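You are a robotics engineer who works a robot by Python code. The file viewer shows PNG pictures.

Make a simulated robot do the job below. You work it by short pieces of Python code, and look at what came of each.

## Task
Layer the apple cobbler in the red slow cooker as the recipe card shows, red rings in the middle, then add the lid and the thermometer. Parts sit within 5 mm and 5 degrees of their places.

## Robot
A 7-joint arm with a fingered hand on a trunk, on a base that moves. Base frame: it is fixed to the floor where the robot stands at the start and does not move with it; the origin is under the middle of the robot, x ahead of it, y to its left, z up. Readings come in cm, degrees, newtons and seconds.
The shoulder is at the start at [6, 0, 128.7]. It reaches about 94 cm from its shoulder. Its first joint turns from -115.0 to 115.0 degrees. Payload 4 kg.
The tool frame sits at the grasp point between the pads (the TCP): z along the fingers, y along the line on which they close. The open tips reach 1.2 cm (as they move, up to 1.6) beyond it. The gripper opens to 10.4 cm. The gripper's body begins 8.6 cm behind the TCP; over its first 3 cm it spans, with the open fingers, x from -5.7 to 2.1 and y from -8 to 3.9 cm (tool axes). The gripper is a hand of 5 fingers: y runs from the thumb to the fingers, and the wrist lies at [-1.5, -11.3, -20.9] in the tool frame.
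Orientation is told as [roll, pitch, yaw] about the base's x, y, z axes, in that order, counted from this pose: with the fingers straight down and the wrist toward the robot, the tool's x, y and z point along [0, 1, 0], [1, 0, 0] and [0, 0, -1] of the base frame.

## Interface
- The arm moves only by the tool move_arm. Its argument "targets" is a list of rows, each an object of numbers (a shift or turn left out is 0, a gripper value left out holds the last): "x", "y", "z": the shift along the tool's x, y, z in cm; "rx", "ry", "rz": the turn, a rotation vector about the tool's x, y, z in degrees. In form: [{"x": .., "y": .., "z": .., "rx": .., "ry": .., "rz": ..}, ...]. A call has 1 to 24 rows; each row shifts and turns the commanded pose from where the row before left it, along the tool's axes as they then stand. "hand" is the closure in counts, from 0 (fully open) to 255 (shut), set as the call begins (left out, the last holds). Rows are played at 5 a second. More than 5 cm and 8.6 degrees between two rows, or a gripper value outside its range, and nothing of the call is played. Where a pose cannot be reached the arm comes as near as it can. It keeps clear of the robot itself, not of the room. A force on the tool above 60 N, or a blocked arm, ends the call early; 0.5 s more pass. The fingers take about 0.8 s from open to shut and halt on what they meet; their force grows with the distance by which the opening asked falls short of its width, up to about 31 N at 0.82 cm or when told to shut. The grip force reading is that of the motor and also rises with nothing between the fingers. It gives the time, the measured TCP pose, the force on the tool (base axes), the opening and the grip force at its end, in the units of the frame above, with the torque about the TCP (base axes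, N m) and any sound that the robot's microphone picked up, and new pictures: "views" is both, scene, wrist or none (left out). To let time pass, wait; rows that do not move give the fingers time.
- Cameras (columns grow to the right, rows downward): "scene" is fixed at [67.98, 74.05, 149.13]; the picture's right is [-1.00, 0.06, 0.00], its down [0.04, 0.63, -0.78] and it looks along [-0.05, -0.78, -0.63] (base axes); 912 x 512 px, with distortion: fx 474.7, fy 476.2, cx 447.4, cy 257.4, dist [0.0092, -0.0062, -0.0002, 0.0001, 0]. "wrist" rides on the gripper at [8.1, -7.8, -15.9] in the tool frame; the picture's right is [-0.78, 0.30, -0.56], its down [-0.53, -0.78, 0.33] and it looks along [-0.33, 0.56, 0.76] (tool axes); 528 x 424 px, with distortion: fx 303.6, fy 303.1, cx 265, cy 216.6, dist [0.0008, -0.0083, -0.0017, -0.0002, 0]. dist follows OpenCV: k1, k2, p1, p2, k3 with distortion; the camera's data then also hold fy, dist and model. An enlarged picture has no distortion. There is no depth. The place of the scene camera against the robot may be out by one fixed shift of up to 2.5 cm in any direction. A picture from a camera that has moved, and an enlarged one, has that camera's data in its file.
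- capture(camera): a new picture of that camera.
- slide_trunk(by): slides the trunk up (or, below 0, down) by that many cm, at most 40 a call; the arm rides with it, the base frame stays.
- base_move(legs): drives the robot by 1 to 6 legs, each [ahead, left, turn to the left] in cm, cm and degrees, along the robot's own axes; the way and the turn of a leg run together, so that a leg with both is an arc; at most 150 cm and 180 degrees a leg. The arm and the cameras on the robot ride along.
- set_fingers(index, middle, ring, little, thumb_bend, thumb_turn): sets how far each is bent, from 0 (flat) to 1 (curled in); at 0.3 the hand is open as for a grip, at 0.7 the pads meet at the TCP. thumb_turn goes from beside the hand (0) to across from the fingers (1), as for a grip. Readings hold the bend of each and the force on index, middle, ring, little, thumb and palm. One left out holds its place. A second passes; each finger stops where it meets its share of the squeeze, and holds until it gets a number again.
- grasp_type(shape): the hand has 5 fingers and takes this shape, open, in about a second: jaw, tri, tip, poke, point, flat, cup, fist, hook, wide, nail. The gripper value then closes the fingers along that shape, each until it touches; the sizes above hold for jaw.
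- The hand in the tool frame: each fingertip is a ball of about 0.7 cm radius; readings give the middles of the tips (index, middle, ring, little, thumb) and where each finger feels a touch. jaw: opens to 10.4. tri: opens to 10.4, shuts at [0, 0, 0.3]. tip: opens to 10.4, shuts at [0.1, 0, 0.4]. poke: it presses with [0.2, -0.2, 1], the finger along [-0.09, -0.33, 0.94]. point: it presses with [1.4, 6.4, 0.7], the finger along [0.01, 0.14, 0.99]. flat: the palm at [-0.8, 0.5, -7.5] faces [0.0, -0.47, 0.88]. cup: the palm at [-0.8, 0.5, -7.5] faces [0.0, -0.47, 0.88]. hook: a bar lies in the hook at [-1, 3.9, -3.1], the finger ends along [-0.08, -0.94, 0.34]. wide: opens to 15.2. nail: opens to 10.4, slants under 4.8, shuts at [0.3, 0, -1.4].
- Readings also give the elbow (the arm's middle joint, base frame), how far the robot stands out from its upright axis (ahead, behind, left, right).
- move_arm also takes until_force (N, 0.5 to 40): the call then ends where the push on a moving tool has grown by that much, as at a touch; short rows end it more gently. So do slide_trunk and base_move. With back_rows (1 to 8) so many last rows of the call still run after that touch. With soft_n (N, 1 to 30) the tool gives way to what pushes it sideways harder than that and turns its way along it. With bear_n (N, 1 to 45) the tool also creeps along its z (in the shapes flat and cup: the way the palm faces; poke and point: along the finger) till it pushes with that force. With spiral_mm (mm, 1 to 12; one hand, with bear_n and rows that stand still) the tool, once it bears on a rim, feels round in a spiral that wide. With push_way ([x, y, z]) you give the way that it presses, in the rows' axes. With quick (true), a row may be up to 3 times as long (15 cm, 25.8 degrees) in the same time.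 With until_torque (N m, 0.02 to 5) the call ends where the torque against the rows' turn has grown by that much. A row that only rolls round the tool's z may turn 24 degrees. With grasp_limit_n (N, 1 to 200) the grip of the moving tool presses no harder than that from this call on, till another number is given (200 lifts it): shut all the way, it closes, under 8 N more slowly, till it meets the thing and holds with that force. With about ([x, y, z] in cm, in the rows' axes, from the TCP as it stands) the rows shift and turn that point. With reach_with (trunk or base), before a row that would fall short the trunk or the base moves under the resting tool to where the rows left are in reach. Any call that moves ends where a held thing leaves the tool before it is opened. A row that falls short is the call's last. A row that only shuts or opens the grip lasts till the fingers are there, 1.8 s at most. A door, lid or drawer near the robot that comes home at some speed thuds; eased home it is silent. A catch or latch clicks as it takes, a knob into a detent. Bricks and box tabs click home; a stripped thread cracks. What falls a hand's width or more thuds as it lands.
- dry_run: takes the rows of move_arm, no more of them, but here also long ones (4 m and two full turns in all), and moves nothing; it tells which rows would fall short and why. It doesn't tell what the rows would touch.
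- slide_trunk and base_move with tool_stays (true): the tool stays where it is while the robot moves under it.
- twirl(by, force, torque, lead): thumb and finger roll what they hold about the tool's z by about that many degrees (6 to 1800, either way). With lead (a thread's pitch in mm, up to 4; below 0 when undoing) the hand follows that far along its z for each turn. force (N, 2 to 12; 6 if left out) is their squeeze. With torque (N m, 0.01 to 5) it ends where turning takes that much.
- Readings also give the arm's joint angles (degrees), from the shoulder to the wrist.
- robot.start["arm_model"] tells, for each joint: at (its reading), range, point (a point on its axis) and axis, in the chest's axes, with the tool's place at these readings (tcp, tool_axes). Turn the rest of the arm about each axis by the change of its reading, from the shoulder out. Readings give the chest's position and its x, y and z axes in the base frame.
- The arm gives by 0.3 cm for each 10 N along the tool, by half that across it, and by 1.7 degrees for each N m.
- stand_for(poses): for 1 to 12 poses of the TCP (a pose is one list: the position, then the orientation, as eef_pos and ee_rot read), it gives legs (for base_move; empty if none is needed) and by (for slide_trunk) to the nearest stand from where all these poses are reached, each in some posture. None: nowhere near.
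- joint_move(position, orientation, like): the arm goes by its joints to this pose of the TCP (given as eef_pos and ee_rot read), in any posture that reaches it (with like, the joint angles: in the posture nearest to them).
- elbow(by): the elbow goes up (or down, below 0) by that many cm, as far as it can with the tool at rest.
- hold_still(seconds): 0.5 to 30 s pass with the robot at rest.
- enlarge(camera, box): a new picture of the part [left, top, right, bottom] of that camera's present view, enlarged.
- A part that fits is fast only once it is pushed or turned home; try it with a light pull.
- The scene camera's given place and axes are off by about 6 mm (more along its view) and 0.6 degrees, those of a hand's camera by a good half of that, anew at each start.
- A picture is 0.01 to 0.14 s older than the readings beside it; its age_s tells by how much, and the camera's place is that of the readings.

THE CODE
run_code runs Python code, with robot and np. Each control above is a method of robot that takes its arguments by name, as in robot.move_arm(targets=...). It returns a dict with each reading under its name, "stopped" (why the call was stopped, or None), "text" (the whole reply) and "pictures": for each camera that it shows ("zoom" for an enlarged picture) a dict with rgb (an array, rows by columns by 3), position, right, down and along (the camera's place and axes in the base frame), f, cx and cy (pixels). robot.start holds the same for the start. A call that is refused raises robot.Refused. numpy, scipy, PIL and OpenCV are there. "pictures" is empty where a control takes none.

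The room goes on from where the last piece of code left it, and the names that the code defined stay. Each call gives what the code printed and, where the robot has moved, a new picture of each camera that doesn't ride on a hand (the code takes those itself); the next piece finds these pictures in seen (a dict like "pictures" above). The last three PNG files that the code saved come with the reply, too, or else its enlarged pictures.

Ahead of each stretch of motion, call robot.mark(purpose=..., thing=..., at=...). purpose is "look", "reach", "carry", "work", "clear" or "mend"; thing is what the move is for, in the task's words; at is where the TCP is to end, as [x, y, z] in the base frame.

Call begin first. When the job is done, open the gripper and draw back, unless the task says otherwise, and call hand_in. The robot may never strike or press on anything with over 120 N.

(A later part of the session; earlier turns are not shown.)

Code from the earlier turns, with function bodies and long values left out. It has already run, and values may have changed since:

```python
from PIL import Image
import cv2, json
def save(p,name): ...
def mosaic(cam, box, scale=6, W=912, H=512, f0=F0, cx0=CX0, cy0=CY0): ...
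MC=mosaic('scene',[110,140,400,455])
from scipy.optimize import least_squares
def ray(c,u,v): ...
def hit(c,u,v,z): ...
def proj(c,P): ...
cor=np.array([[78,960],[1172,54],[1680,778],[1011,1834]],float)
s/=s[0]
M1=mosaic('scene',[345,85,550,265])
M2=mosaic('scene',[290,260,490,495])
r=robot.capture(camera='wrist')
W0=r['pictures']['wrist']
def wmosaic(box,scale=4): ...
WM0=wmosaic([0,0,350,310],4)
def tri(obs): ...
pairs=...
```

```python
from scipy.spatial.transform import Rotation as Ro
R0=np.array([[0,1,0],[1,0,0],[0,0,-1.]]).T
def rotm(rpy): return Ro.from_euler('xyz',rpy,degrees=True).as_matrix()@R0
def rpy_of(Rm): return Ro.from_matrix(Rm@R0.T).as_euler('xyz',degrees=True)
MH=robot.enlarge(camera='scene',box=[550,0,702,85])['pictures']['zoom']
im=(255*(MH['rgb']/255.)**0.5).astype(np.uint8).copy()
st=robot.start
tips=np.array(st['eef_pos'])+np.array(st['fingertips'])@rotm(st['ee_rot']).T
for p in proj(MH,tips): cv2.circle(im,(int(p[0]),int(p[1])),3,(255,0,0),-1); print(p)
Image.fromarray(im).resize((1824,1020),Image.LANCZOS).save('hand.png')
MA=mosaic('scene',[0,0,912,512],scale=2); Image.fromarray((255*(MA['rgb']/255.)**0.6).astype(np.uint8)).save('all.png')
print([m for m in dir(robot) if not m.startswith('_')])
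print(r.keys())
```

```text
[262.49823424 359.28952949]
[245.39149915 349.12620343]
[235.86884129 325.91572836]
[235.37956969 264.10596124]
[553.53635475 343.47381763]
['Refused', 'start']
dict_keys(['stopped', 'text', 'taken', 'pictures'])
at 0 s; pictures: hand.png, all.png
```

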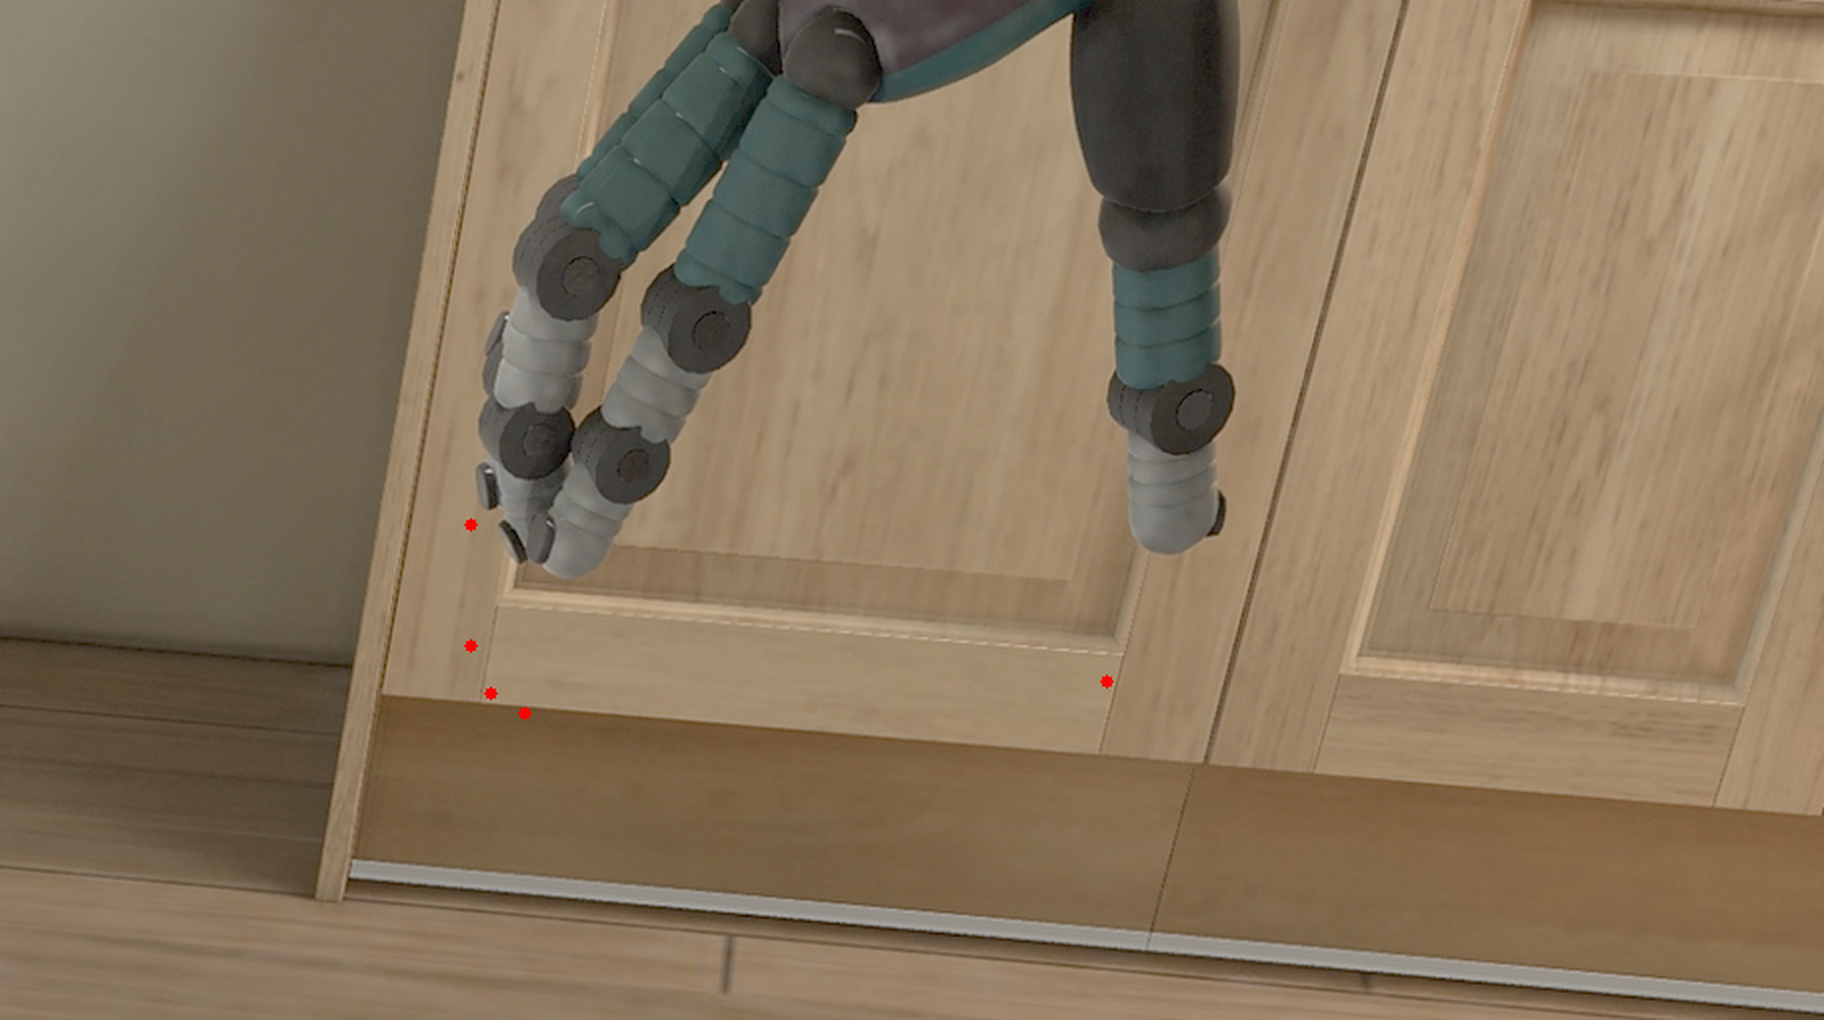

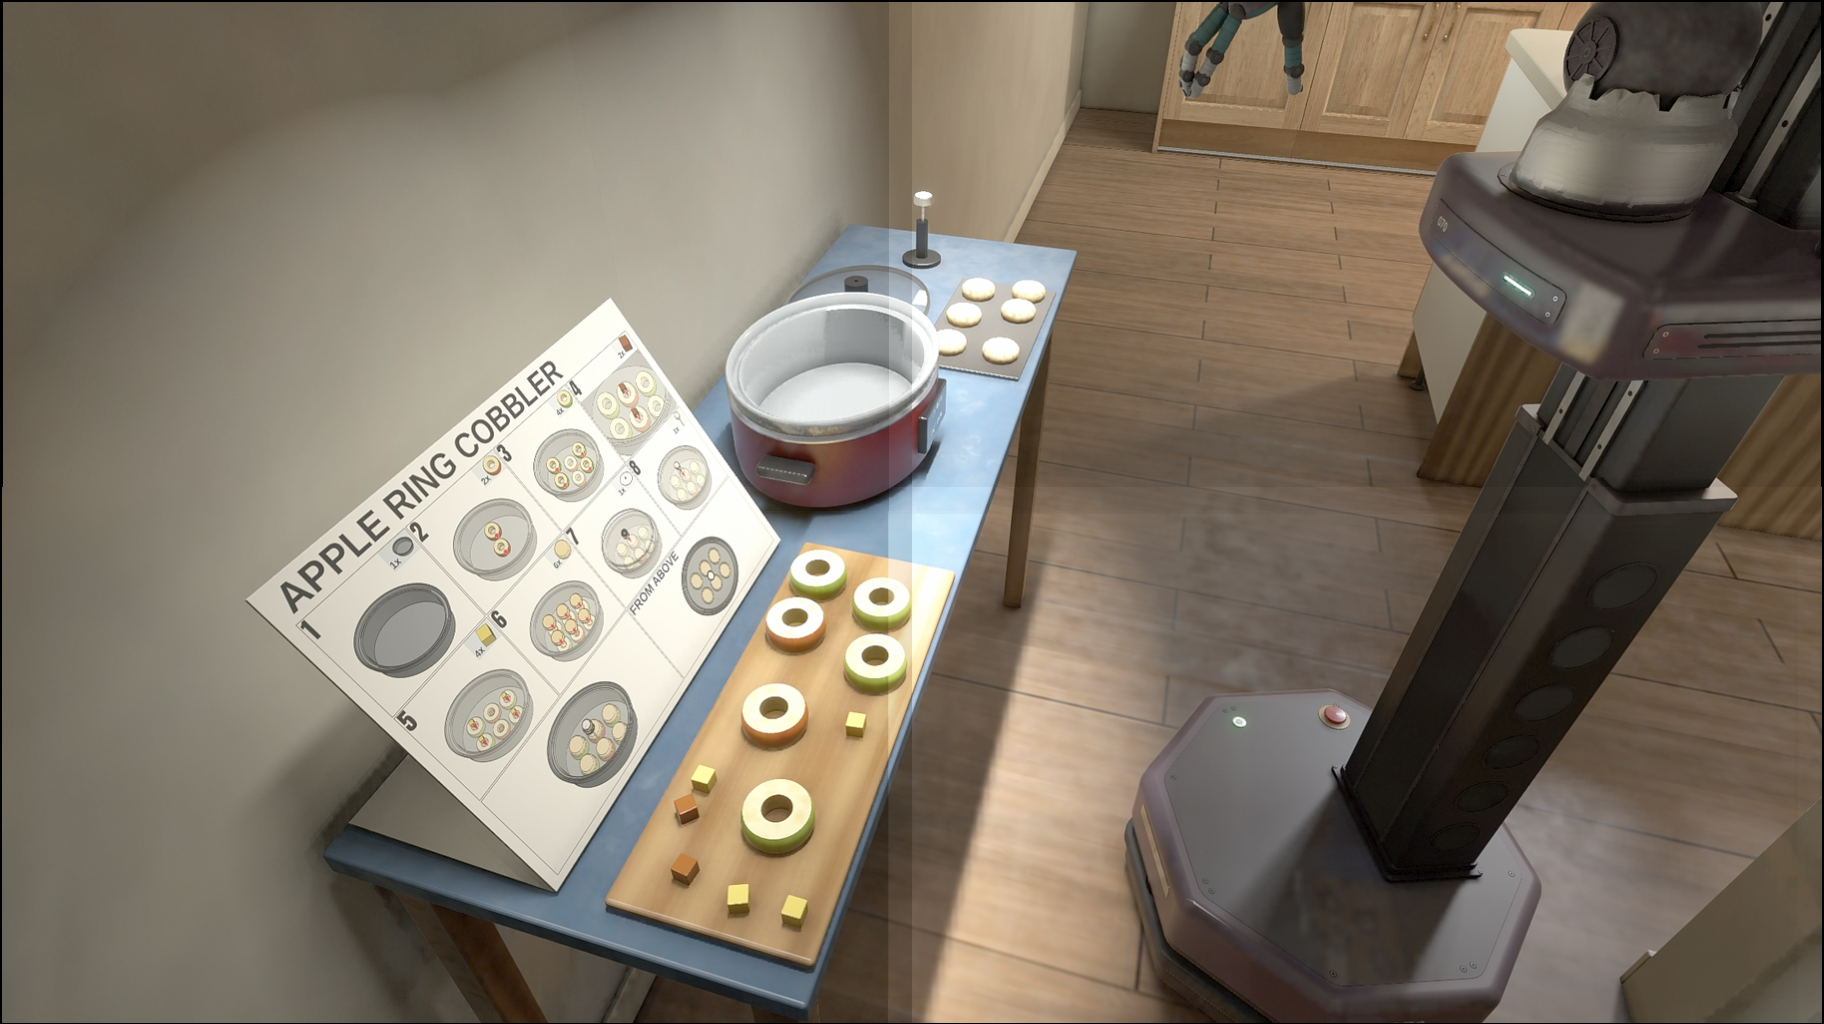

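```python
def corr(c,x,kind,base=None):
    # corrected camera. x=[dt(3),dr(3 deg)]; scene: base axes; wrist: camera axes
    Rc=np.stack([c['right'],c['down'],c['along']],1)
    U,_,Vt=np.linalg.svd(Rc); Rc=U@Vt
    p=np.array(c['position'],float)
    dR=Ro.from_rotvec(np.radians(x[3:6])).as_matrix()
    if kind=='scene': p=p+x[:3]; Rc=dR@Rc
    else: p=p+Rc@x[:3]; Rc=Rc@dR
    o={k:c[k] for k in c if k in('f','fy','cx','cy','rgb')}
    o.update(position=p,right=Rc[:,0],down=Rc[:,1],along=Rc[:,2]); return o
WH=robot.enlarge(camera='wrist',box=[190,150,400,400])['pictures']['zoom']
im=(255*(WH['rgb']/255.)**0.5).astype(np.uint8).copy()
for p in proj(WH,tips): cv2.circle(im,(int(p[0]),int(p[1])),2,(255,0,0),-1); print(p)
Image.fromarray(im).resize((im.shape[1]*2,im.shape[0]*2),Image.LANCZOS).save('whand.png')
def rough(x,verbose=False):
    xs,xw=x[:6],x[6:12]; zt=x[12]; ztr=x[13]; zb=x[14]; zbo=x[15]
    m1,m2,mc,mh=[corr(c,xs,'scene') for c in (M1,M2,MC,MH)]; wm=corr(WM0,xw,'wrist')
    res=[]
    P={}
    for k,(a,b) in pairs.items():
        P[k],_=tri([(m1,a),(wm,b)])
        res+=list((proj(m1,P[k])[0]-a)/3)+list((proj(wm,P[k])[0]-b)/3)
        if k.startswith('tray'): res.append((P[k][2]-ztr)/0.1)
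        if k.startswith('bisc'): res.append((P[k][2]-zb)/0.1)
    res.append((P['plate top1'][2]-P['plate top2'][2])/0.15)
    Pb,_=tri([(m2,(1120,158)),(wm,(104,35))]); res+=list((proj(m2,Pb)[0]-(1120,158))/5); res.append((Pb[2]-zbo)/.1)
    res+=list((proj(mh,tips[0])[0]-(286.5,270.5))/5)+list((proj(mh,tips[4])[0]-(585,256.5))/5)
    Tc=[hit(m1,476,163,zt),hit(m1,1161,242,zt),hit(mc,308,1722,zt)]
    e1=Tc[0]-Tc[1]; e2=Tc[0]-Tc[2]
    res.append(e1@e2/np.linalg.norm(e1)/np.linalg.norm(e2)/0.004)
    fe=hit(m2,700,1400,zt)-hit(m1,1161,242,zt)
    res.append(np.cross(fe,e2)[2]/np.linalg.norm(fe)/np.linalg.norm(e2)/0.005)
    res.append((zt-(ztr-0.4))/0.2)
    Rr=[ray(mc,*p) for p in cor]; wv=s[1]*Rr[1]-s[0]*Rr[0]; res.append(wv[2]/np.linalg.norm(wv)/0.003)
    res+=list(xs[:3]/1.5)+list(xs[3:]/0.45)+list(xw[:3]/0.25)+list(xw[3:]/0.25)
    if verbose:
        for k in P: print(k,P[k].round(2))
        print('table',np.round(Tc,1),np.degrees(np.arctan2(e2[0],e2[1]))-180, np.linalg.norm(e1),np.linalg.norm(e2)); print(np.round(res,1))
    return np.array(res)
sol=least_squares(rough,np.r_[np.zeros(12),82,82.4,84,83]); print(sol.x.round(2)); rough(sol.x,True)
print(np.sqrt(np.diag(np.linalg.inv(sol.jac.T@sol.jac))).round(2))
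XS=sol.x[:6].copy(); XW=sol.x[6:12].copy()
```

```text
[236.18251604  85.55520394]
[264.8690792  106.32663152]
[297.5399475  124.35013739]
[352.02049545 130.66716897]
[154.64377721 373.73555776]
[ 1.000e-01 -6.600e-01 -1.980e+00  5.800e-01 -2.500e-01 -2.000e-02
  8.000e-02 -2.000e-02 -1.500e-01 -0.000e+00  1.500e-01 -1.100e-01
  8.034e+01  8.074e+01  8.226e+01  8.110e+01]
tray near-left [ 45.08 -34.8   80.68]
tray far [ 35.24 -59.53  80.75]
tray far back [ 48.95 -64.97  80.79]
knobhole [ 65.97 -57.3   84.66]
plate top1 [ 59.31 -14.22  88.61]
plate top2 [ 56.39 -22.28  88.68]
plate bot1 [ 59.41 -14.02  84.01]
bisc1 [ 46.61 -40.7   82.19]
bisc2 [ 42.32 -51.96  82.2 ]
bisc3 [ 39.75 -57.92  82.3 ]
bisc4 [ 47.27 -59.02  82.34]
bisc5 [ 50.44 -51.23  82.3 ]
table [[ 66.4 -88.7  80.3]
 [ 28.6 -75.   80.3]
 [110.   30.6  80.3]] -339.8938968280923 40.22229725697922 127.07913696801326
[-0.2 -0.2 -0.2  0.1 -0.6 -0.5 -0.5 -0.7  0.4  0.1  0.1  0.1  0.1 -0.
  0.5 -0.1 -0.1 -0.1  0.1  0.1  0.1  0.2 -0.1 -0.8 -0.8 -0.9  0.4 -0.3
 -0.2 -0.3  0.1  0.3  0.3  0.3 -0.2 -0.8  0.3  0.3  0.4 -0.2 -0.7  0.4
  0.5  0.6 -0.3  0.4  0.4  0.5  0.6 -0.3  0.8  0.4  0.5  0.5 -0.3  0.4
 -0.5  0.2  0.1  0.   0.2  0.1 -0.1 -0.5 -0.4 -0.4 -0.  -1.   0.1 -0.4
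 -1.3  1.3 -0.6 -0.   0.3 -0.1 -0.6 -0.   0.6 -0.4]
[0.68 1.13 0.46 0.11 0.12 0.25 0.21 0.24 0.22 0.23 0.2  0.21 0.5  0.46
 0.44 0.53]
at 0 s; pictures: whand.png
```

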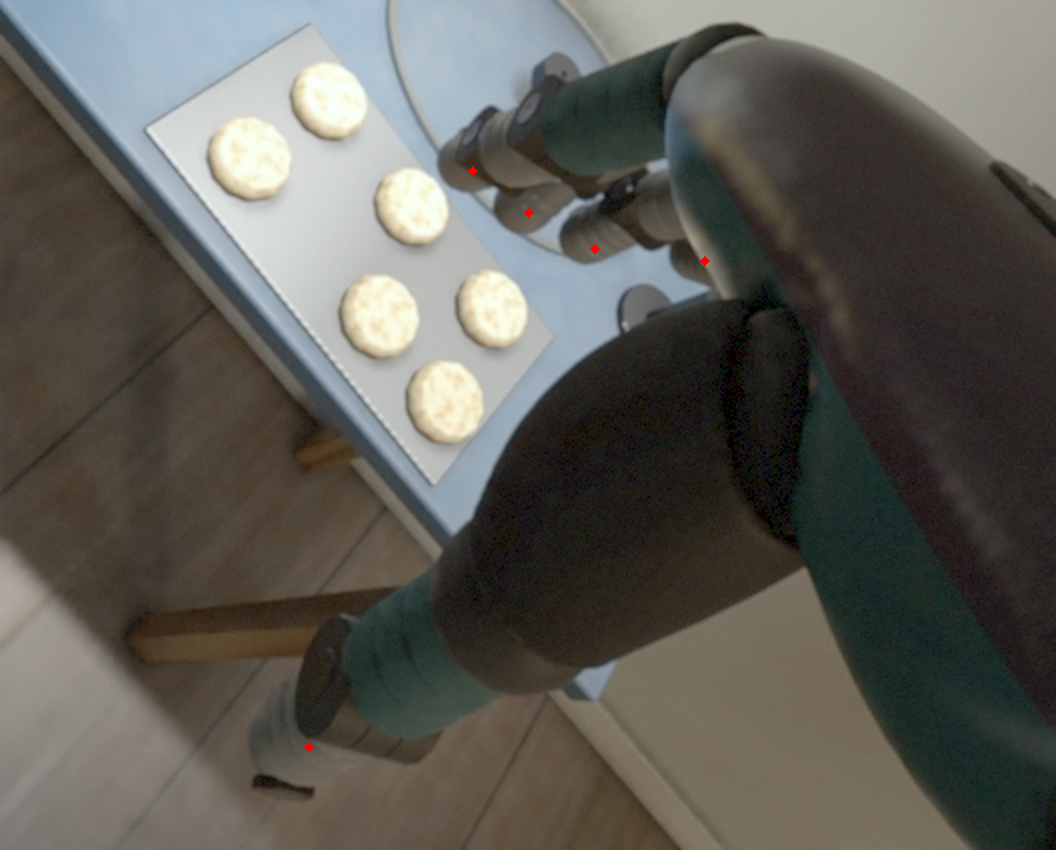

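```python
from scipy.ndimage import map_coordinates, gaussian_filter, gaussian_filter1d
def ell(cx,cy,z,a,b,ang,t):
    c,s_=np.cos(np.radians(ang)),np.sin(np.radians(ang))
    X=a*np.cos(t);Y=b*np.sin(t)
    return np.stack([cx+c*X-s_*Y,cy+s_*X+c*Y,np.full_like(t,z)],-1)
def edges(img,pts,nrm,rng,sign=0,sig=1.0,thr=3):
    # img: float 2D. returns subpixel edge pts along normals, ok mask
    ts=np.arange(-rng,rng+0.01,0.25)
    XY=pts[:,None,:]+ts[None,:,None]*nrm[:,None,:]
    tan=np.stack([-nrm[:,1],nrm[:,0]],1)
    prof=sum(map_coordinates(img,[XY[...,1]+k*tan[:,None,1],XY[...,0]+k*tan[:,None,0]],order=1,mode='nearest') for k in(-1,0,1))/3
    g=gaussian_filter1d(prof,sig*4,axis=1,order=1)*4
    g=np.abs(g) if sign==0 else g*sign
    i=g.argmax(1); ok=(i>0)&(i<len(ts)-1)&(g.max(1)>thr)
    i=i.clip(1,len(ts)-2); k=np.arange(len(i))
    a,b,c=g[k,i-1],g[k,i],g[k,i+1]; d=0.5*(a-c)/np.minimum(a-2*b+c,-1e-9)
    t=ts[i]+0.25*d.clip(-1,1)
    inb=(pts[:,0]>rng)&(pts[:,1]>rng)&(pts[:,0]<img.shape[1]-rng)&(pts[:,1]<img.shape[0]-rng)
    return pts+t[:,None]*nrm, ok&inb
def curve_edges(cam,img,cx,cy,z,a,b,ang,rng,sign=0,n=72,t=None,sig=1.0,thr=3):
    if t is None: t=np.linspace(0,2*np.pi,n,endpoint=False)
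    p=proj(cam,ell(cx,cy,z,a,b,ang,t)); p2=proj(cam,ell(cx,cy,z,a,b,ang,t+1e-3)); po=proj(cam,ell(cx,cy,z,a*1.01,b*1.01,ang,t))
    tg=p2-p; tg/=np.linalg.norm(tg,axis=1)[:,None]; nr=np.stack([tg[:,1],-tg[:,0]],1); nr*=np.sign(((po-p)*nr).sum(1))[:,None]
    e,ok=edges(img,p,nr,rng,sign,sig,thr); return e[ok]
def hits(c,uv,z):
    uv=np.atleast_2d(uv)
    d=np.array(c['along'])[None]+np.outer((uv[:,0]-c['cx'])/c['f'],c['right'])+np.outer((uv[:,1]-c['cy'])/c.get('fy',c['f']),c['down'])
    p=np.array(c['position']); return p+d*((z-p[2])/d[:,2])[:,None]
def fitcirc(P,r=None):
    x0=np.r_[P[:,:2].mean(0),np.linalg.norm(P[:,:2]-P[:,:2].mean(0),axis=1).mean()]
    f=lambda x: np.linalg.norm(P[:,:2]-x[:2],axis=1)-(x[2] if r is None else r)
    s_=least_squares(f,x0,loss='soft_l1',f_scale=0.02); return s_.x, np.median(np.abs(s_.fun))
m1,m2,mc=[corr(c,XS,'scene') for c in (M1,M2,MC)]; wm0=corr(WM0,XW,'wrist')
ZT=80.3; ZB=81.2
ringpx={'g1':(712,142),'g2':(904,228),'r1':(644,291),'g3':(885,405),'r2':(581,562),'g4':(590,864)}
blue=M2['rgb'][...,2].astype(float); gray=M2['rgb'].astype(float).mean(2)
ringE={}
for k,p in ringpx.items():
    c=hit(m2,*p,ZB+1.8)
    e=curve_edges(m2,gray,c[0],c[1],c[2],1.2,1.2,0,10,1); xi,ri=fitcirc(hits(m2,e,c[2]))
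    e2=curve_edges(m2,blue,xi[0],xi[1],c[2],2.6,2.6,0,9,-1); xo,ro=fitcirc(hits(m2,e2,c[2]))
    ringE[k]=(e,e2); print(k,xi.round(2),round(ri,3),xo.round(2),round(ro,3))
# ring height from hole's bottom edge
for k,pb,pt in (('g4',(590,865),(590,823)),('r2',(583,571),(583,528))):
    T_=hit(m2,*pt,ZB+1.8); 
    f=lambda h: proj(m2,T_-[0,0,h[0]])[0][1]-pb[1]
    print(k,least_squares(f,[1.8]).x)
cubepx={'y1':[(808,576),(858,581),(849,622),(797,616)],'y2':[(356,735),(405,744),(385,791),(333,779)],'b1':[(282,842),(333,821),(351,858),(298,881)],
'b2':[(310,999),(353,1019),(319,1066),(272,1043)],'y3':[(444,1098),(505,1092),(505,1146),(443,1151)],'y4':[(625,1125),(682,1140),(662,1195),(603,1179)]}
def cubefit(P):
    c=P.mean(0); e=np.roll(P,-1,0)-P
    a=np.angle(np.sum(np.exp(4j*np.arctan2(e[:,1],e[:,0]))))/4
    return c,np.degrees(a),np.linalg.norm(e,axis=1)
for k,p in cubepx.items():
    c,a,l=cubefit(hits(m2,np.array(p,float),ZB+1.4)); print(k,c.round(2),round(a,1),l.round(2))
print('board',hits(m2,np.array([(678,68),(1124,157),(700,1332),(76,1143)],float),ZB).round(1))
Rr=[ray(mc,*p) for p in cor]; k_=(ZT+0.3-mc['position'][2])/(s[3]*Rr[3][2]); cardP=np.array([mc['position']+k_*s[i]*Rr[i] for i in range(4)]); print('card',cardP.round(1))
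print('therm base',hit(m1,695,261,ZT+0.9)); print('knob',hit(m1,497,332,84.66))
Pt=hit(m1,695,261,ZT+0.9)
for nm,v in (('dial top',74),('dial bottom',100),('tube top',152)):
    print(nm,least_squares(lambda h: proj(m1,Pt+[0,0,h[0]])[0][1]-v,[5]).x+Pt[2])
print('dial w',np.linalg.norm(hit(m1,671,84,92)-hit(m1,728,84,92)),'knob w',np.linalg.norm(hit(m1,462,332,84.66)-hit(m1,534,332,84.66)),'bisc w',np.linalg.norm(hit(m1,877,540,81.6)-hit(m1,988,540,81.6)))
print('ring w',np.linalg.norm(hit(m2,481,890,82)-hit(m2,706,880,82)))
```

```text
g1 [71.67  3.27  1.24] 0.002 [71.67  3.27  2.66] 0.005
g2 [65.51  7.78  1.24] 0.002 [65.52  7.78  2.66] 0.003
r1 [73.8  10.03  1.24] 0.002 [73.8  10.03  2.66] 0.005
g3 [66.49 15.31  1.25] 0.001 [66.49 15.31  2.66] 0.003
r2 [75.4  20.68  1.24] 0.001 [75.4  20.67  2.65] 0.004
g4 [74.8  30.57  1.24] 0.002 [74.8  30.57  2.65] 0.003
g4 [1.90532654]
r2 [1.93033126]
y1 [68.42 22.12 82.6 ] -12.2 [1.44 1.46 1.48 1.44]
y2 [80.85 26.78 82.6 ] -17.2 [1.4  1.52 1.49 1.45]
b1 [81.99 29.43 82.6 ] 24.9 [1.38 1.29 1.43 1.32]
b2 [81.5  34.61 82.6 ] -30.9 [1.28 1.4  1.4  1.39]
y3 [77.39 37.24 82.6 ] 2.5 [1.47 1.39 1.47 1.36]
y4 [73.32 38.46 82.6 ] -19.3 [1.45 1.41 1.48 1.41]
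board [[73.  -2.6 81.2]
 [57.8  3.  81.2]
 [72.  42.  81.2]
 [87.3 36.4 81.2]]
card [[105.   29.7 106.6]
 [ 89.7  -9.5 106.5]
 [ 75.8  -4.2  80.5]
 [ 91.2  35.   80.6]]
therm base [ 54.82549402 -72.42144     81.2       ]
knob [ 65.95530589 -57.26199024  84.66      ]
dial top [91.51007155]
dial bottom [90.12908074]
tube top [87.3175105]
dial w 2.921031199268569 knob w 3.5534295163617724 bisc w 5.0877698622284155
ring w 5.836629492752653
at 0 s; pictures: none, as the robot has not moved
```

```python
def fit_ell(obs,x0,fix=None):
    # obs: list of (cam,pixels); x=[cx,cy,z,a,b,ang]
    def f(x):
        out=[]
        for c,uv in obs:
            P=hits(c,np.array(uv,float),x[2])[:,:2]-x[:2]
            an=np.radians(x[5]); X=P@[np.cos(an),np.sin(an)]; Y=P@[-np.sin(an),np.cos(an)]
            q=np.sqrt((X/x[3])**2+(Y/x[4])**2); g=np.sqrt((X/x[3]**2)**2+(Y/x[4]**2)**2)/q
            out+=list((q-1)/g)
        if fix: out+=[(x[i]-v)*10 for i,v in fix.items()]
        return np.array(out)
    s_=least_squares(f,x0,loss='soft_l1',f_scale=0.05); return s_.x,np.abs(s_.fun).mean()
rimS=[(107,600),(130,525),(200,455),(300,400),(400,372),(490,366),(600,381),(690,425),(738,480),(747,530)]
rimW=[(900,25),(980,125),(1030,215),(1054,290),(1050,350)]
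innS=[(157,625),(175,570),(240,500),(330,445),(410,419),(500,415),(600,435),(680,490),(703,555),(680,630),(600,695),(500,735),(400,753),(300,745),(215,712),(170,665)]
innW=[(566,20),(580,80),(620,160),(700,255),(800,335),(900,375),(950,379),(1000,350),(1012,290),(980,205),(900,90),(830,25)]
flS=[(210,708),(260,650),(330,608),(400,585),(480,577),(560,586),(620,607),(663,640)]
flW=[(580,68),(620,63),(690,80),(770,125),(850,200),(910,285),(935,350)]
print(fit_ell([(m1,rimS),(wm0,rimW)],[70,-20,92,14.7,11.5,70]))
print(fit_ell([(m1,innS),(wm0,innW)],[70,-20,91,13,10,70]))
print(fit_ell([(m1,flS),(wm0,flW)],[70,-20,83,12,9.5,70]))
lidS=[(283,405),(330,340),(420,300),(530,284),(630,299),(700,343),(719,390),(710,435)]
lidW=[(1013,620),(1025,565),(1085,528),(1160,550),(1240,615),(1030,700),(1070,780),(1170,880),(1215,901)]
print(fit_ell([(m1,lidS),(wm0,lidW)],[66,-57,81,13,10,70]))
```

```text
(array([ 69.22670756, -21.69617152,  92.92303854,  15.43532116,
        11.76620914,  73.90548936]), np.float64(0.047396326175658844))
(array([ 69.06806647, -22.4629047 ,  91.548185  ,  12.74187954,
         9.9720248 ,  70.22054487]), np.float64(0.11949734919270069))
(array([ 69.13364606, -22.14583634,  84.48004466,  12.11900181,
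         9.74367979,  71.19517308]), np.float64(0.05031526521597752))
(array([ 66.08258726, -57.53735615,  80.64160968,  14.05319454,
        11.15840488,  71.67303483]), np.float64(0.08811590231490128))
at 0 s; pictures: none, as the robot has not moved
```

```python
AM=robot.start['arm_model']
Q0=np.array(AM['at']); QR=np.array(AM['range']); AP=np.array(AM['point']); AX=np.array(AM['axis']); AX/=np.linalg.norm(AX,axis=1)[:,None]
T0p=np.array(AM['tcp']); T0R=np.array(AM['tool_axes']).T
def rodr(a,th):
    K=np.array([[0,-a[2],a[1]],[a[2],0,-a[0]],[-a[1],a[0],0]]); return np.eye(3)+np.sin(th)*K+(1-np.cos(th))*K@K
def fk(q,full=False):
    Rm=np.eye(3); t=np.zeros(3); ps=[]; ax=[]
    for i in range(7):
        ps.append(Rm@AP[i]+t); ax.append(Rm@AX[i])
        Ri=rodr(AX[i],np.radians(q[i]-Q0[i])); t=Rm@(AP[i]-Ri@AP[i])+t; Rm=Rm@Ri
    p=Rm@T0p+t; Rt=Rm@T0R
    return (p,Rt,np.array(ps),np.array(ax)) if full else (p,Rt)
QM=QR.mean(1); QH=(QR[:,1]-QR[:,0])/2
def ik(p,Rt,q,iters=60,null=0.0):
    q=np.array(q,float)
    for it in range(iters):
        pc,Rc,ps,ax=fk(q,True)
        e=np.r_[p-pc,20*Ro.from_matrix(Rt@Rc.T).as_rotvec()]
        if np.linalg.norm(e)<0.01 and (it>3 or null==0): break
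        J=np.vstack([np.cross(ax,pc-ps).T,20*ax.T])
        Ji=J.T@np.linalg.inv(J@J.T+1.0*np.eye(6))
        dq=Ji@e
        if null and it<3: dq+=(np.eye(7)-np.linalg.pinv(J)@J)@(-null*((q-QM)/QH)**5)
        dq=np.degrees(dq); dq*=min(1,10/max(np.abs(dq).max(),1e-9))
        q=np.clip(q+dq,QR[:,0],QR[:,1])
    return q,np.linalg.norm(e)
def Rz(a): return Ro.from_euler('z',a,degrees=True).as_matrix()
def tochest(p,Rt,stand):
    x,y,h,zc=stand; Rb=Rz(h); return Rb.T@(np.array(p)-[x,y,zc]),Rb.T@Rt
def follow(poses,stand,q,n=12):
    out=[]; p0,Rr0=fk(q)
    for p,Rt in poses:
        p1,R1=tochest(p,Rt,stand); rv=Ro.from_matrix(R1@Rr0.T).as_rotvec(); worst=0
        for k in range(1,n+1):
            q,e=ik(p0+(p1-p0)*k/n,Ro.from_rotvec(rv*k/n).as_matrix()@Rr0,q,null=0.05); worst=max(worst,e)
        out.append((q.copy(),worst,Rz(stand[2])@fk(q,True)[2][3]+[stand[0],stand[1],stand[3]])); p0,Rr0=p1,R1
    return out
CC=np.array([69.1,-22.2]); CA=70.5
def crk(l,s_): # l: along long axis (left +), s_: away from robot +
    a=np.radians(CA); return CC+l*np.array([np.cos(a),np.sin(a)])+s_*np.array([np.sin(a),-np.cos(a)])
H0=CA-90
seq=[('r2',[75.4,20.7,83],0),('mid',[*crk(0,3.1),86],-90+H0),('g4',[74.8,30.6,83],0),('FL',[*crk(6.2,3.1),86],-45+H0),('NL',[*crk(6.2,-3.1),86],45+H0),('NR',[*crk(-6.2,-3.1),86],135+H0),('g',[71.7,3.3,83],60),('mid',[*crk(0,0),100],0),('FR',[*crk(-6.2,3.1),86],-135+H0),('g',[71.7,3.3,83],-60),('b2',[81.5,34.6,82],59),('y4',[73.3,38.5,82],-19),('bis',[39.7,-58,82],-45),('bis',[46.6,-40.7,82],-120),('lid',[66,-57.4,84],-20),('th',[54.8,-72.4,92],-40),('th',[54.8,-72.4,104],-40),('top',[69,-22,112],-20)]
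for stand in ([22,0,0,128.7],[22,-2,-20,128.7]):
    print(stand)
    out=follow([(p,rotm([0,0,y])) for _,p,y in seq],stand,Q0)
    for (n_,p,y),(q,e,el) in zip(seq,out): print(n_,round(y),q.round(0),round(e,2),el.round(0))
```

```text
[22, 0, 0, 128.7]
r2 0 [-17.  75.  13.  94.  42. -34. -28.] 0.01 [ 60.  10. 138.]
mid -110 [ 22.  74.  11.  82. 111. -52. -31.] 0.0 [ 59. -13. 138.]
g4 0 [-27.  78.  16.  84.  62. -35. -41.] 0.0 [ 58.  16. 136.]
FL -64 [ 12.  69.   1.  98.  70. -32. -21.] 0.0 [ 60.  -7. 141.]
NL 26 [ 63.  76.  30. 103. -67.  -8. -14.] 0.0 [ 44. -30. 137.]
NR 116 [  71.  101.   67.   62.  -58.   87. -131.] 0.01 [ 39. -32. 122.]
g 60 [ 52.  94.  49.  95. -72.  15. -36.] 0.0 [ 50. -27. 127.]
mid 0 [ 63.  50.  29. 112. -47.  -7.  -1.] 0.0 [ 40. -24. 151.]
FR -154 [ -7. 103. -71.  60.  55.  76. 110.] 0.0 [ 62.   4. 121.]
g -60 [-60.  92. -47.  98.  61.  16.  52.] 0.0 [ 46.  30. 127.]
b2 59 [ -5.  93.  41.  61. -55.  10. -11.] 0.0 [ 63.   3. 127.]
y4 -19 [-78.  97. -51.  65.  32.  27.  71.] 0.0 [ 35.  34. 125.]
bis -45 [ 48. 115. -79.  70. -30. -69.  87.] 0.0 [ 49. -23. 114.]
bis -120 [ 20.  86. -36.  98. -32.   1. 128.] 0.0 [ 61. -12. 131.]
lid -20 [ 44. 104. -65.  41. -58. -55.  92.] 0.0 [ 52. -24. 120.]
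th -40 [ 76. 103. -78.   2. -75. -48. 133.] 3.51 [ 36. -33. 121.]
th -40 [ 65.  90. -74.  23. -74. -60. 124.] 1.35 [ 43. -32. 129.]
top -20 [-24.  58. -78. 118. -73. -56.  94.] 0.0 [ 55.  12. 147.]
[22, -2, -20, 128.7]
r2 0 [-27.  82.  31.  89.  48. -45. -49.] 0.11 [ 62.   1. 133.]
mid -110 [ 12.  79.  30.  84.  95. -67. -24.] 0.0 [ 57. -22. 136.]
g4 0 [-39.  86.  35.  77.  60. -48. -57.] 0.0 [ 61.   7. 131.]
FL -64 [  5.  73.  23.  98.  67. -50. -30.] 0.0 [ 58. -18. 139.]
NL 26 [ 38.  75.  30. 107. -38. -11. -39.] 0.0 [ 46. -33. 138.]
NR 116 [  50.   98.   63.   68.  -54.   81. -127.] 0.0 [ 40. -36. 124.]
g 60 [ 20.  87.  41.  96. -64.   5. -32.] 0.0 [ 54. -26. 130.]
mid 0 [ 34.  47.  24. 116. -33. -12.  -8.] 0.0 [ 43. -25. 153.]
FR -154 [-33. 104. -72.  64.  58.  78. 111.] 0.0 [ 61.   4. 120.]
g -60 [-87.  96. -52.  95.  62.  25.  59.] 0.0 [ 41.  28. 125.]
b2 59 [-32.  93.  37.  54. -39.  11. -20.] 0.0 [ 62.   3. 127.]
y4 -19 [-97.  99. -53.  55.  30.  34.  76.] 0.0 [ 36.  30. 123.]
bis -45 [ 21. 119. -78.  80. -24. -73.  87.] 0.0 [ 51. -24. 112.]
bis -120 [ -7.  87. -36. 103. -24.  -0. 126.] 0.0 [ 62. -12. 131.]
lid -20 [ 16. 103. -65.  54. -51. -57.  87.] 0.0 [ 55. -24. 121.]
th -40 [ 37.  99. -71.  36. -64. -54. 110.] 0.0 [ 47. -33. 124.]
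th -40 [ 33.  87. -73.  44. -71. -62. 113.] 0.0 [ 49. -32. 131.]
top -20 [-53.  58. -80. 121. -73. -54.  98.] 0.0 [ 53.  12. 147.]
at 0 s; pictures: none, as the robot has not moved
```

```python
poses=[list(map(float,p))+[0,0,float(y)] for n_,p,y in seq if n_ in('r2','FL','NL','NR','FR','b2','y4','bis','lid','th')]
print(robot.stand_for(poses=poses[:12])['text'])
LOG=[]
def show(r,keys=('t','stopped','eef_pos','ee_rot','wrist_force','opening','finger_force','finger forces','fingertips','joint angles','elbow')):
    print('; '.join(f"{k}: {r.get(k)}" for k in keys if k in r))
robot.mark(purpose='reach',thing='red apple ring',at=[73.8,10.0,83.0])
r=robot.grasp_type(shape='tip'); LOG.append(r); print(r['text'])
MH2=robot.enlarge(camera='scene',box=[550,0,702,85])['pictures']['zoom']; rtip=r
Image.fromarray((255*(MH2['rgb']/255.)**0.5).astype(np.uint8)).save('hand2.png')
r=robot.base_move(legs=[[22,2,-20]]); LOG.append(r); print(r['text'])
```

```text
legs: [[30.0, -7.5, 0.0]]
by: -10.0
t: 0.9
eef_pos: [21.25, -38.83, 115.8]
ee_rot: [0.2, 0.2, 0.1]
wrist_force: [0.3, -0.6, -0.4]
moment: [-0.01, 0.03, 0.02]
opening: 10.32
finger_force: 0.1
shape: tip
bend: [0.31, 0.9, 0.92, 0.92, 0.3, 0.97]
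finger forces: [0.0, 0.1, 0.0, 0.0, 0.1, 0.0]
fingertips: [[0.07, 5.86, 0.28], [-0.87, -0.4, -4.13], [-2.49, -0.78, -4.94], [-3.74, -0.94, -5.63], [0.0, -5.9, 0.17]]
joint angles: [87.3, 24.7, 3.2, 108.2, -133.8, -53.4, 65.2]
elbow: [6.59, -14.47, 160.59]
trunk travel left (down, up): [-86.7, 12.3]
robot x, y, heading: [0.05, 0.32, -0.2]
stands out: [27.8, 27.6, 27.6, 45.8]
chest position: [0.09, -0.08, 128.73]
chest axes: [[1.0, 0.0, -0.0002], [0.0, 1.0, 0.0007], [0.0002, -0.0007, 1.0]]
t: 3.0
eef_pos: [28.7, -45.39, 115.75]
ee_rot: [0.1, 0.1, -19.7]
wrist_force: [0.7, -0.6, 1.0]
moment: [-0.01, -0.01, -0.02]
opening: 10.37
finger_force: 0.1
shape: tip
bend: [0.3, 0.93, 0.95, 0.96, 0.3, 0.97]
finger forces: [0.0, 0.0, 0.0, 0.1, 0.1, 0.1]
fingertips: [[0.16, 5.82, 0.25], [-0.86, -0.44, -4.68], [-2.51, -0.73, -5.44], [-3.71, -0.89, -6.17], [-0.02, -5.98, 0.19]]
joint angles: [87.3, 24.7, 3.2, 108.1, -133.9, -53.5, 65.2]
elbow: [23.56, -17.94, 160.29]
trunk travel left (down, up): [-86.7, 12.3]
robot x, y, heading: [22.22, -1.86, -19.9]
stands out: [27.9, 27.6, 27.6, 45.8]
chest position: [22.02, -1.98, 128.63]
chest axes: [[0.9407, -0.3392, -0.0005], [0.3392, 0.9407, 0.0007], [0.0002, -0.0008, 1.0]]
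at 3 s; pictures: scene, hand2.png
```

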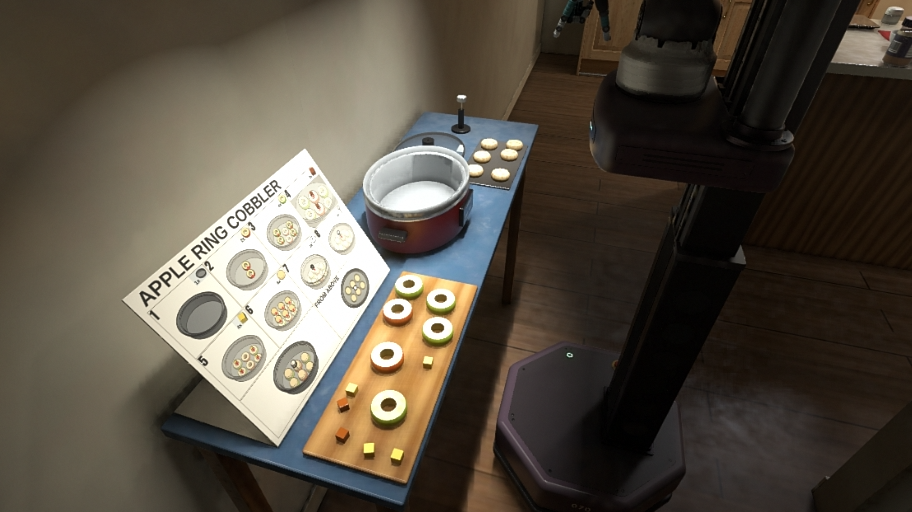

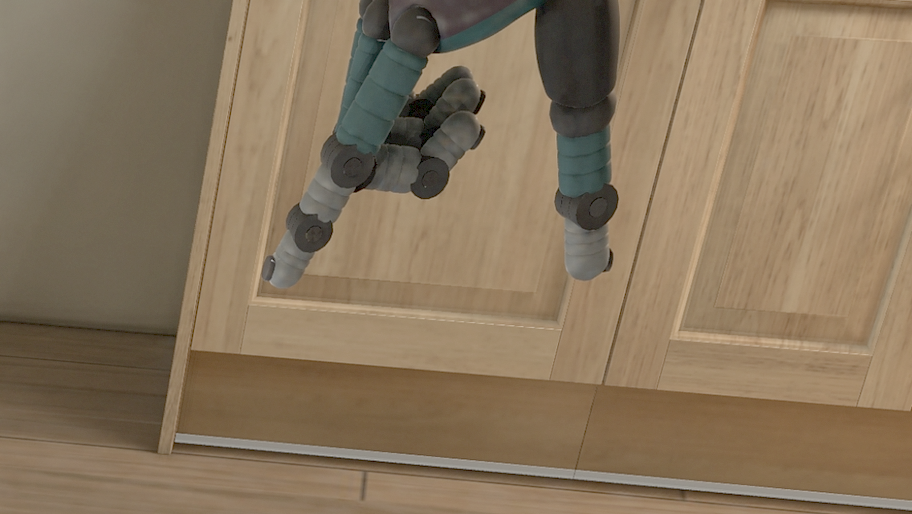

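```python
CAMP={'wrist':(528,424,303.6,265.0,216.6),'scene':(912,512,474.7,447.4,257.4)}
def view(cam,box=None,scale=3):
    W,H,f0,cx0,cy0=CAMP[cam]
    l,t,r_,b=box if box else (0,0,W,H)
    l,t,r_,b=max(0,int(l)),max(0,int(t)),min(W,int(r_)),min(H,int(b))
    bw,bh=int(W/scale),int(H/scale)
    size=(int((r_-l)*scale),int((b-t)*scale))
    f=f0*scale; cx=(cx0-l)*scale; cy=(cy0-t)*scale
    full=robot.capture(camera=cam)['pictures'][cam]
    ref=cv2.warpAffine(full['rgb'].astype(np.float32),np.array([[scale,0,cx-scale*cx0],[0,scale,cy-scale*cy0]],float),size)
    nx=max(1,int(np.ceil((r_-l-bw)/(bw*0.85)))+1); ny=max(1,int(np.ceil((b-t-bh)/(bh*0.85)))+1)
    out=np.zeros((size[1],size[0],3),np.float32); ws=np.zeros(out.shape[:2],np.float32)
    for y in np.linspace(t,max(t,b-bh),ny):
        for x in np.linspace(l,max(l,r_-bw),nx):
            x=int(min(x,W-bw)); y=int(min(y,H-bh))
            z=robot.enlarge(camera=cam,box=[x,y,x+bw,y+bh])['pictures']['zoom']
            s_=f/z['f']; M=np.array([[s_,0,cx-s_*z['cx']],[0,s_,cy-s_*z['cy']]])
            im=cv2.warpAffine(z['rgb'].astype(np.float32),M,size,flags=cv2.INTER_LINEAR,borderMode=cv2.BORDER_REPLICATE)
            hh,ww=z['rgb'].shape[:2]
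            wt=np.minimum(np.minimum(np.arange(hh),np.arange(hh)[::-1])[:,None],np.minimum(np.arange(ww),np.arange(ww)[::-1])[None]).clip(0,40).astype(np.float32)
            m=cv2.warpAffine(wt,M,size)
            okk=(m>5)&(im.max(2)<235)&(ref.max(2)<235)&(im.min(2)>10)
            g=np.median(ref[okk].sum(1)/im[okk].sum(1)) if okk.sum()>200 else 1.0
            out+=im*g*m[...,None]; ws+=m
    out/=np.maximum(ws,1e-6)[...,None]
    return dict(rgb=out.clip(0,255).astype(np.uint8),f=f,cx=cx,cy=cy,position=full['position'],right=full['right'],down=full['down'],along=full['along'],kind=cam)
def saveg(v,name,g=0.7,marks=None):
    im=(255*(v['rgb']/255.)**g).astype(np.uint8).copy()
    if marks is not None:
        for p in marks:
            if np.all(np.abs(p)<1e4): cv2.circle(im,(int(round(p[0])),int(round(p[1]))),2,(255,0,0),-1)
    Image.fromarray(im).save(name)
import time
t0=time.time(); V1=view('wrist'); V1['r']=LOG[-1]; print(time.time()-t0); saveg(V1,'v1.png')
MH3=robot.enlarge(camera='scene',box=[510,0,662,85])['pictures']['zoom']; saveg(MH3,'hand3.png',0.5)
def camtool(v,r):
    Rt=rotm(r['ee_rot']); Rc=np.stack([v['right'],v['down'],v['along']],1)
    return Rt.T@(v['position']-np.array(r['eef_pos'])), Rt.T@Rc
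print(camtool(W0,robot.start)); print(camtool(V1,LOG[-1])); print(V1['position'])
```

```text
25.67063045501709
(array([  8.34141276,  -7.97074539, -15.7977388 ]), array([[-0.77664293, -0.53312819, -0.33539489],
       [ 0.29260275, -0.77686317,  0.55757393],
       [-0.55778111,  0.33488383,  0.75937412]]))
(array([  8.21343522,  -7.78099533, -15.96213311]), array([[-0.7772702 , -0.53187558, -0.33610788],
       [ 0.2924454 , -0.77841566,  0.5555184 ],
       [-0.5570687 ,  0.33343131,  0.76054614]]))
[ 24.16 -35.07 131.74]
at 3 s; pictures: v1.png, hand3.png
```

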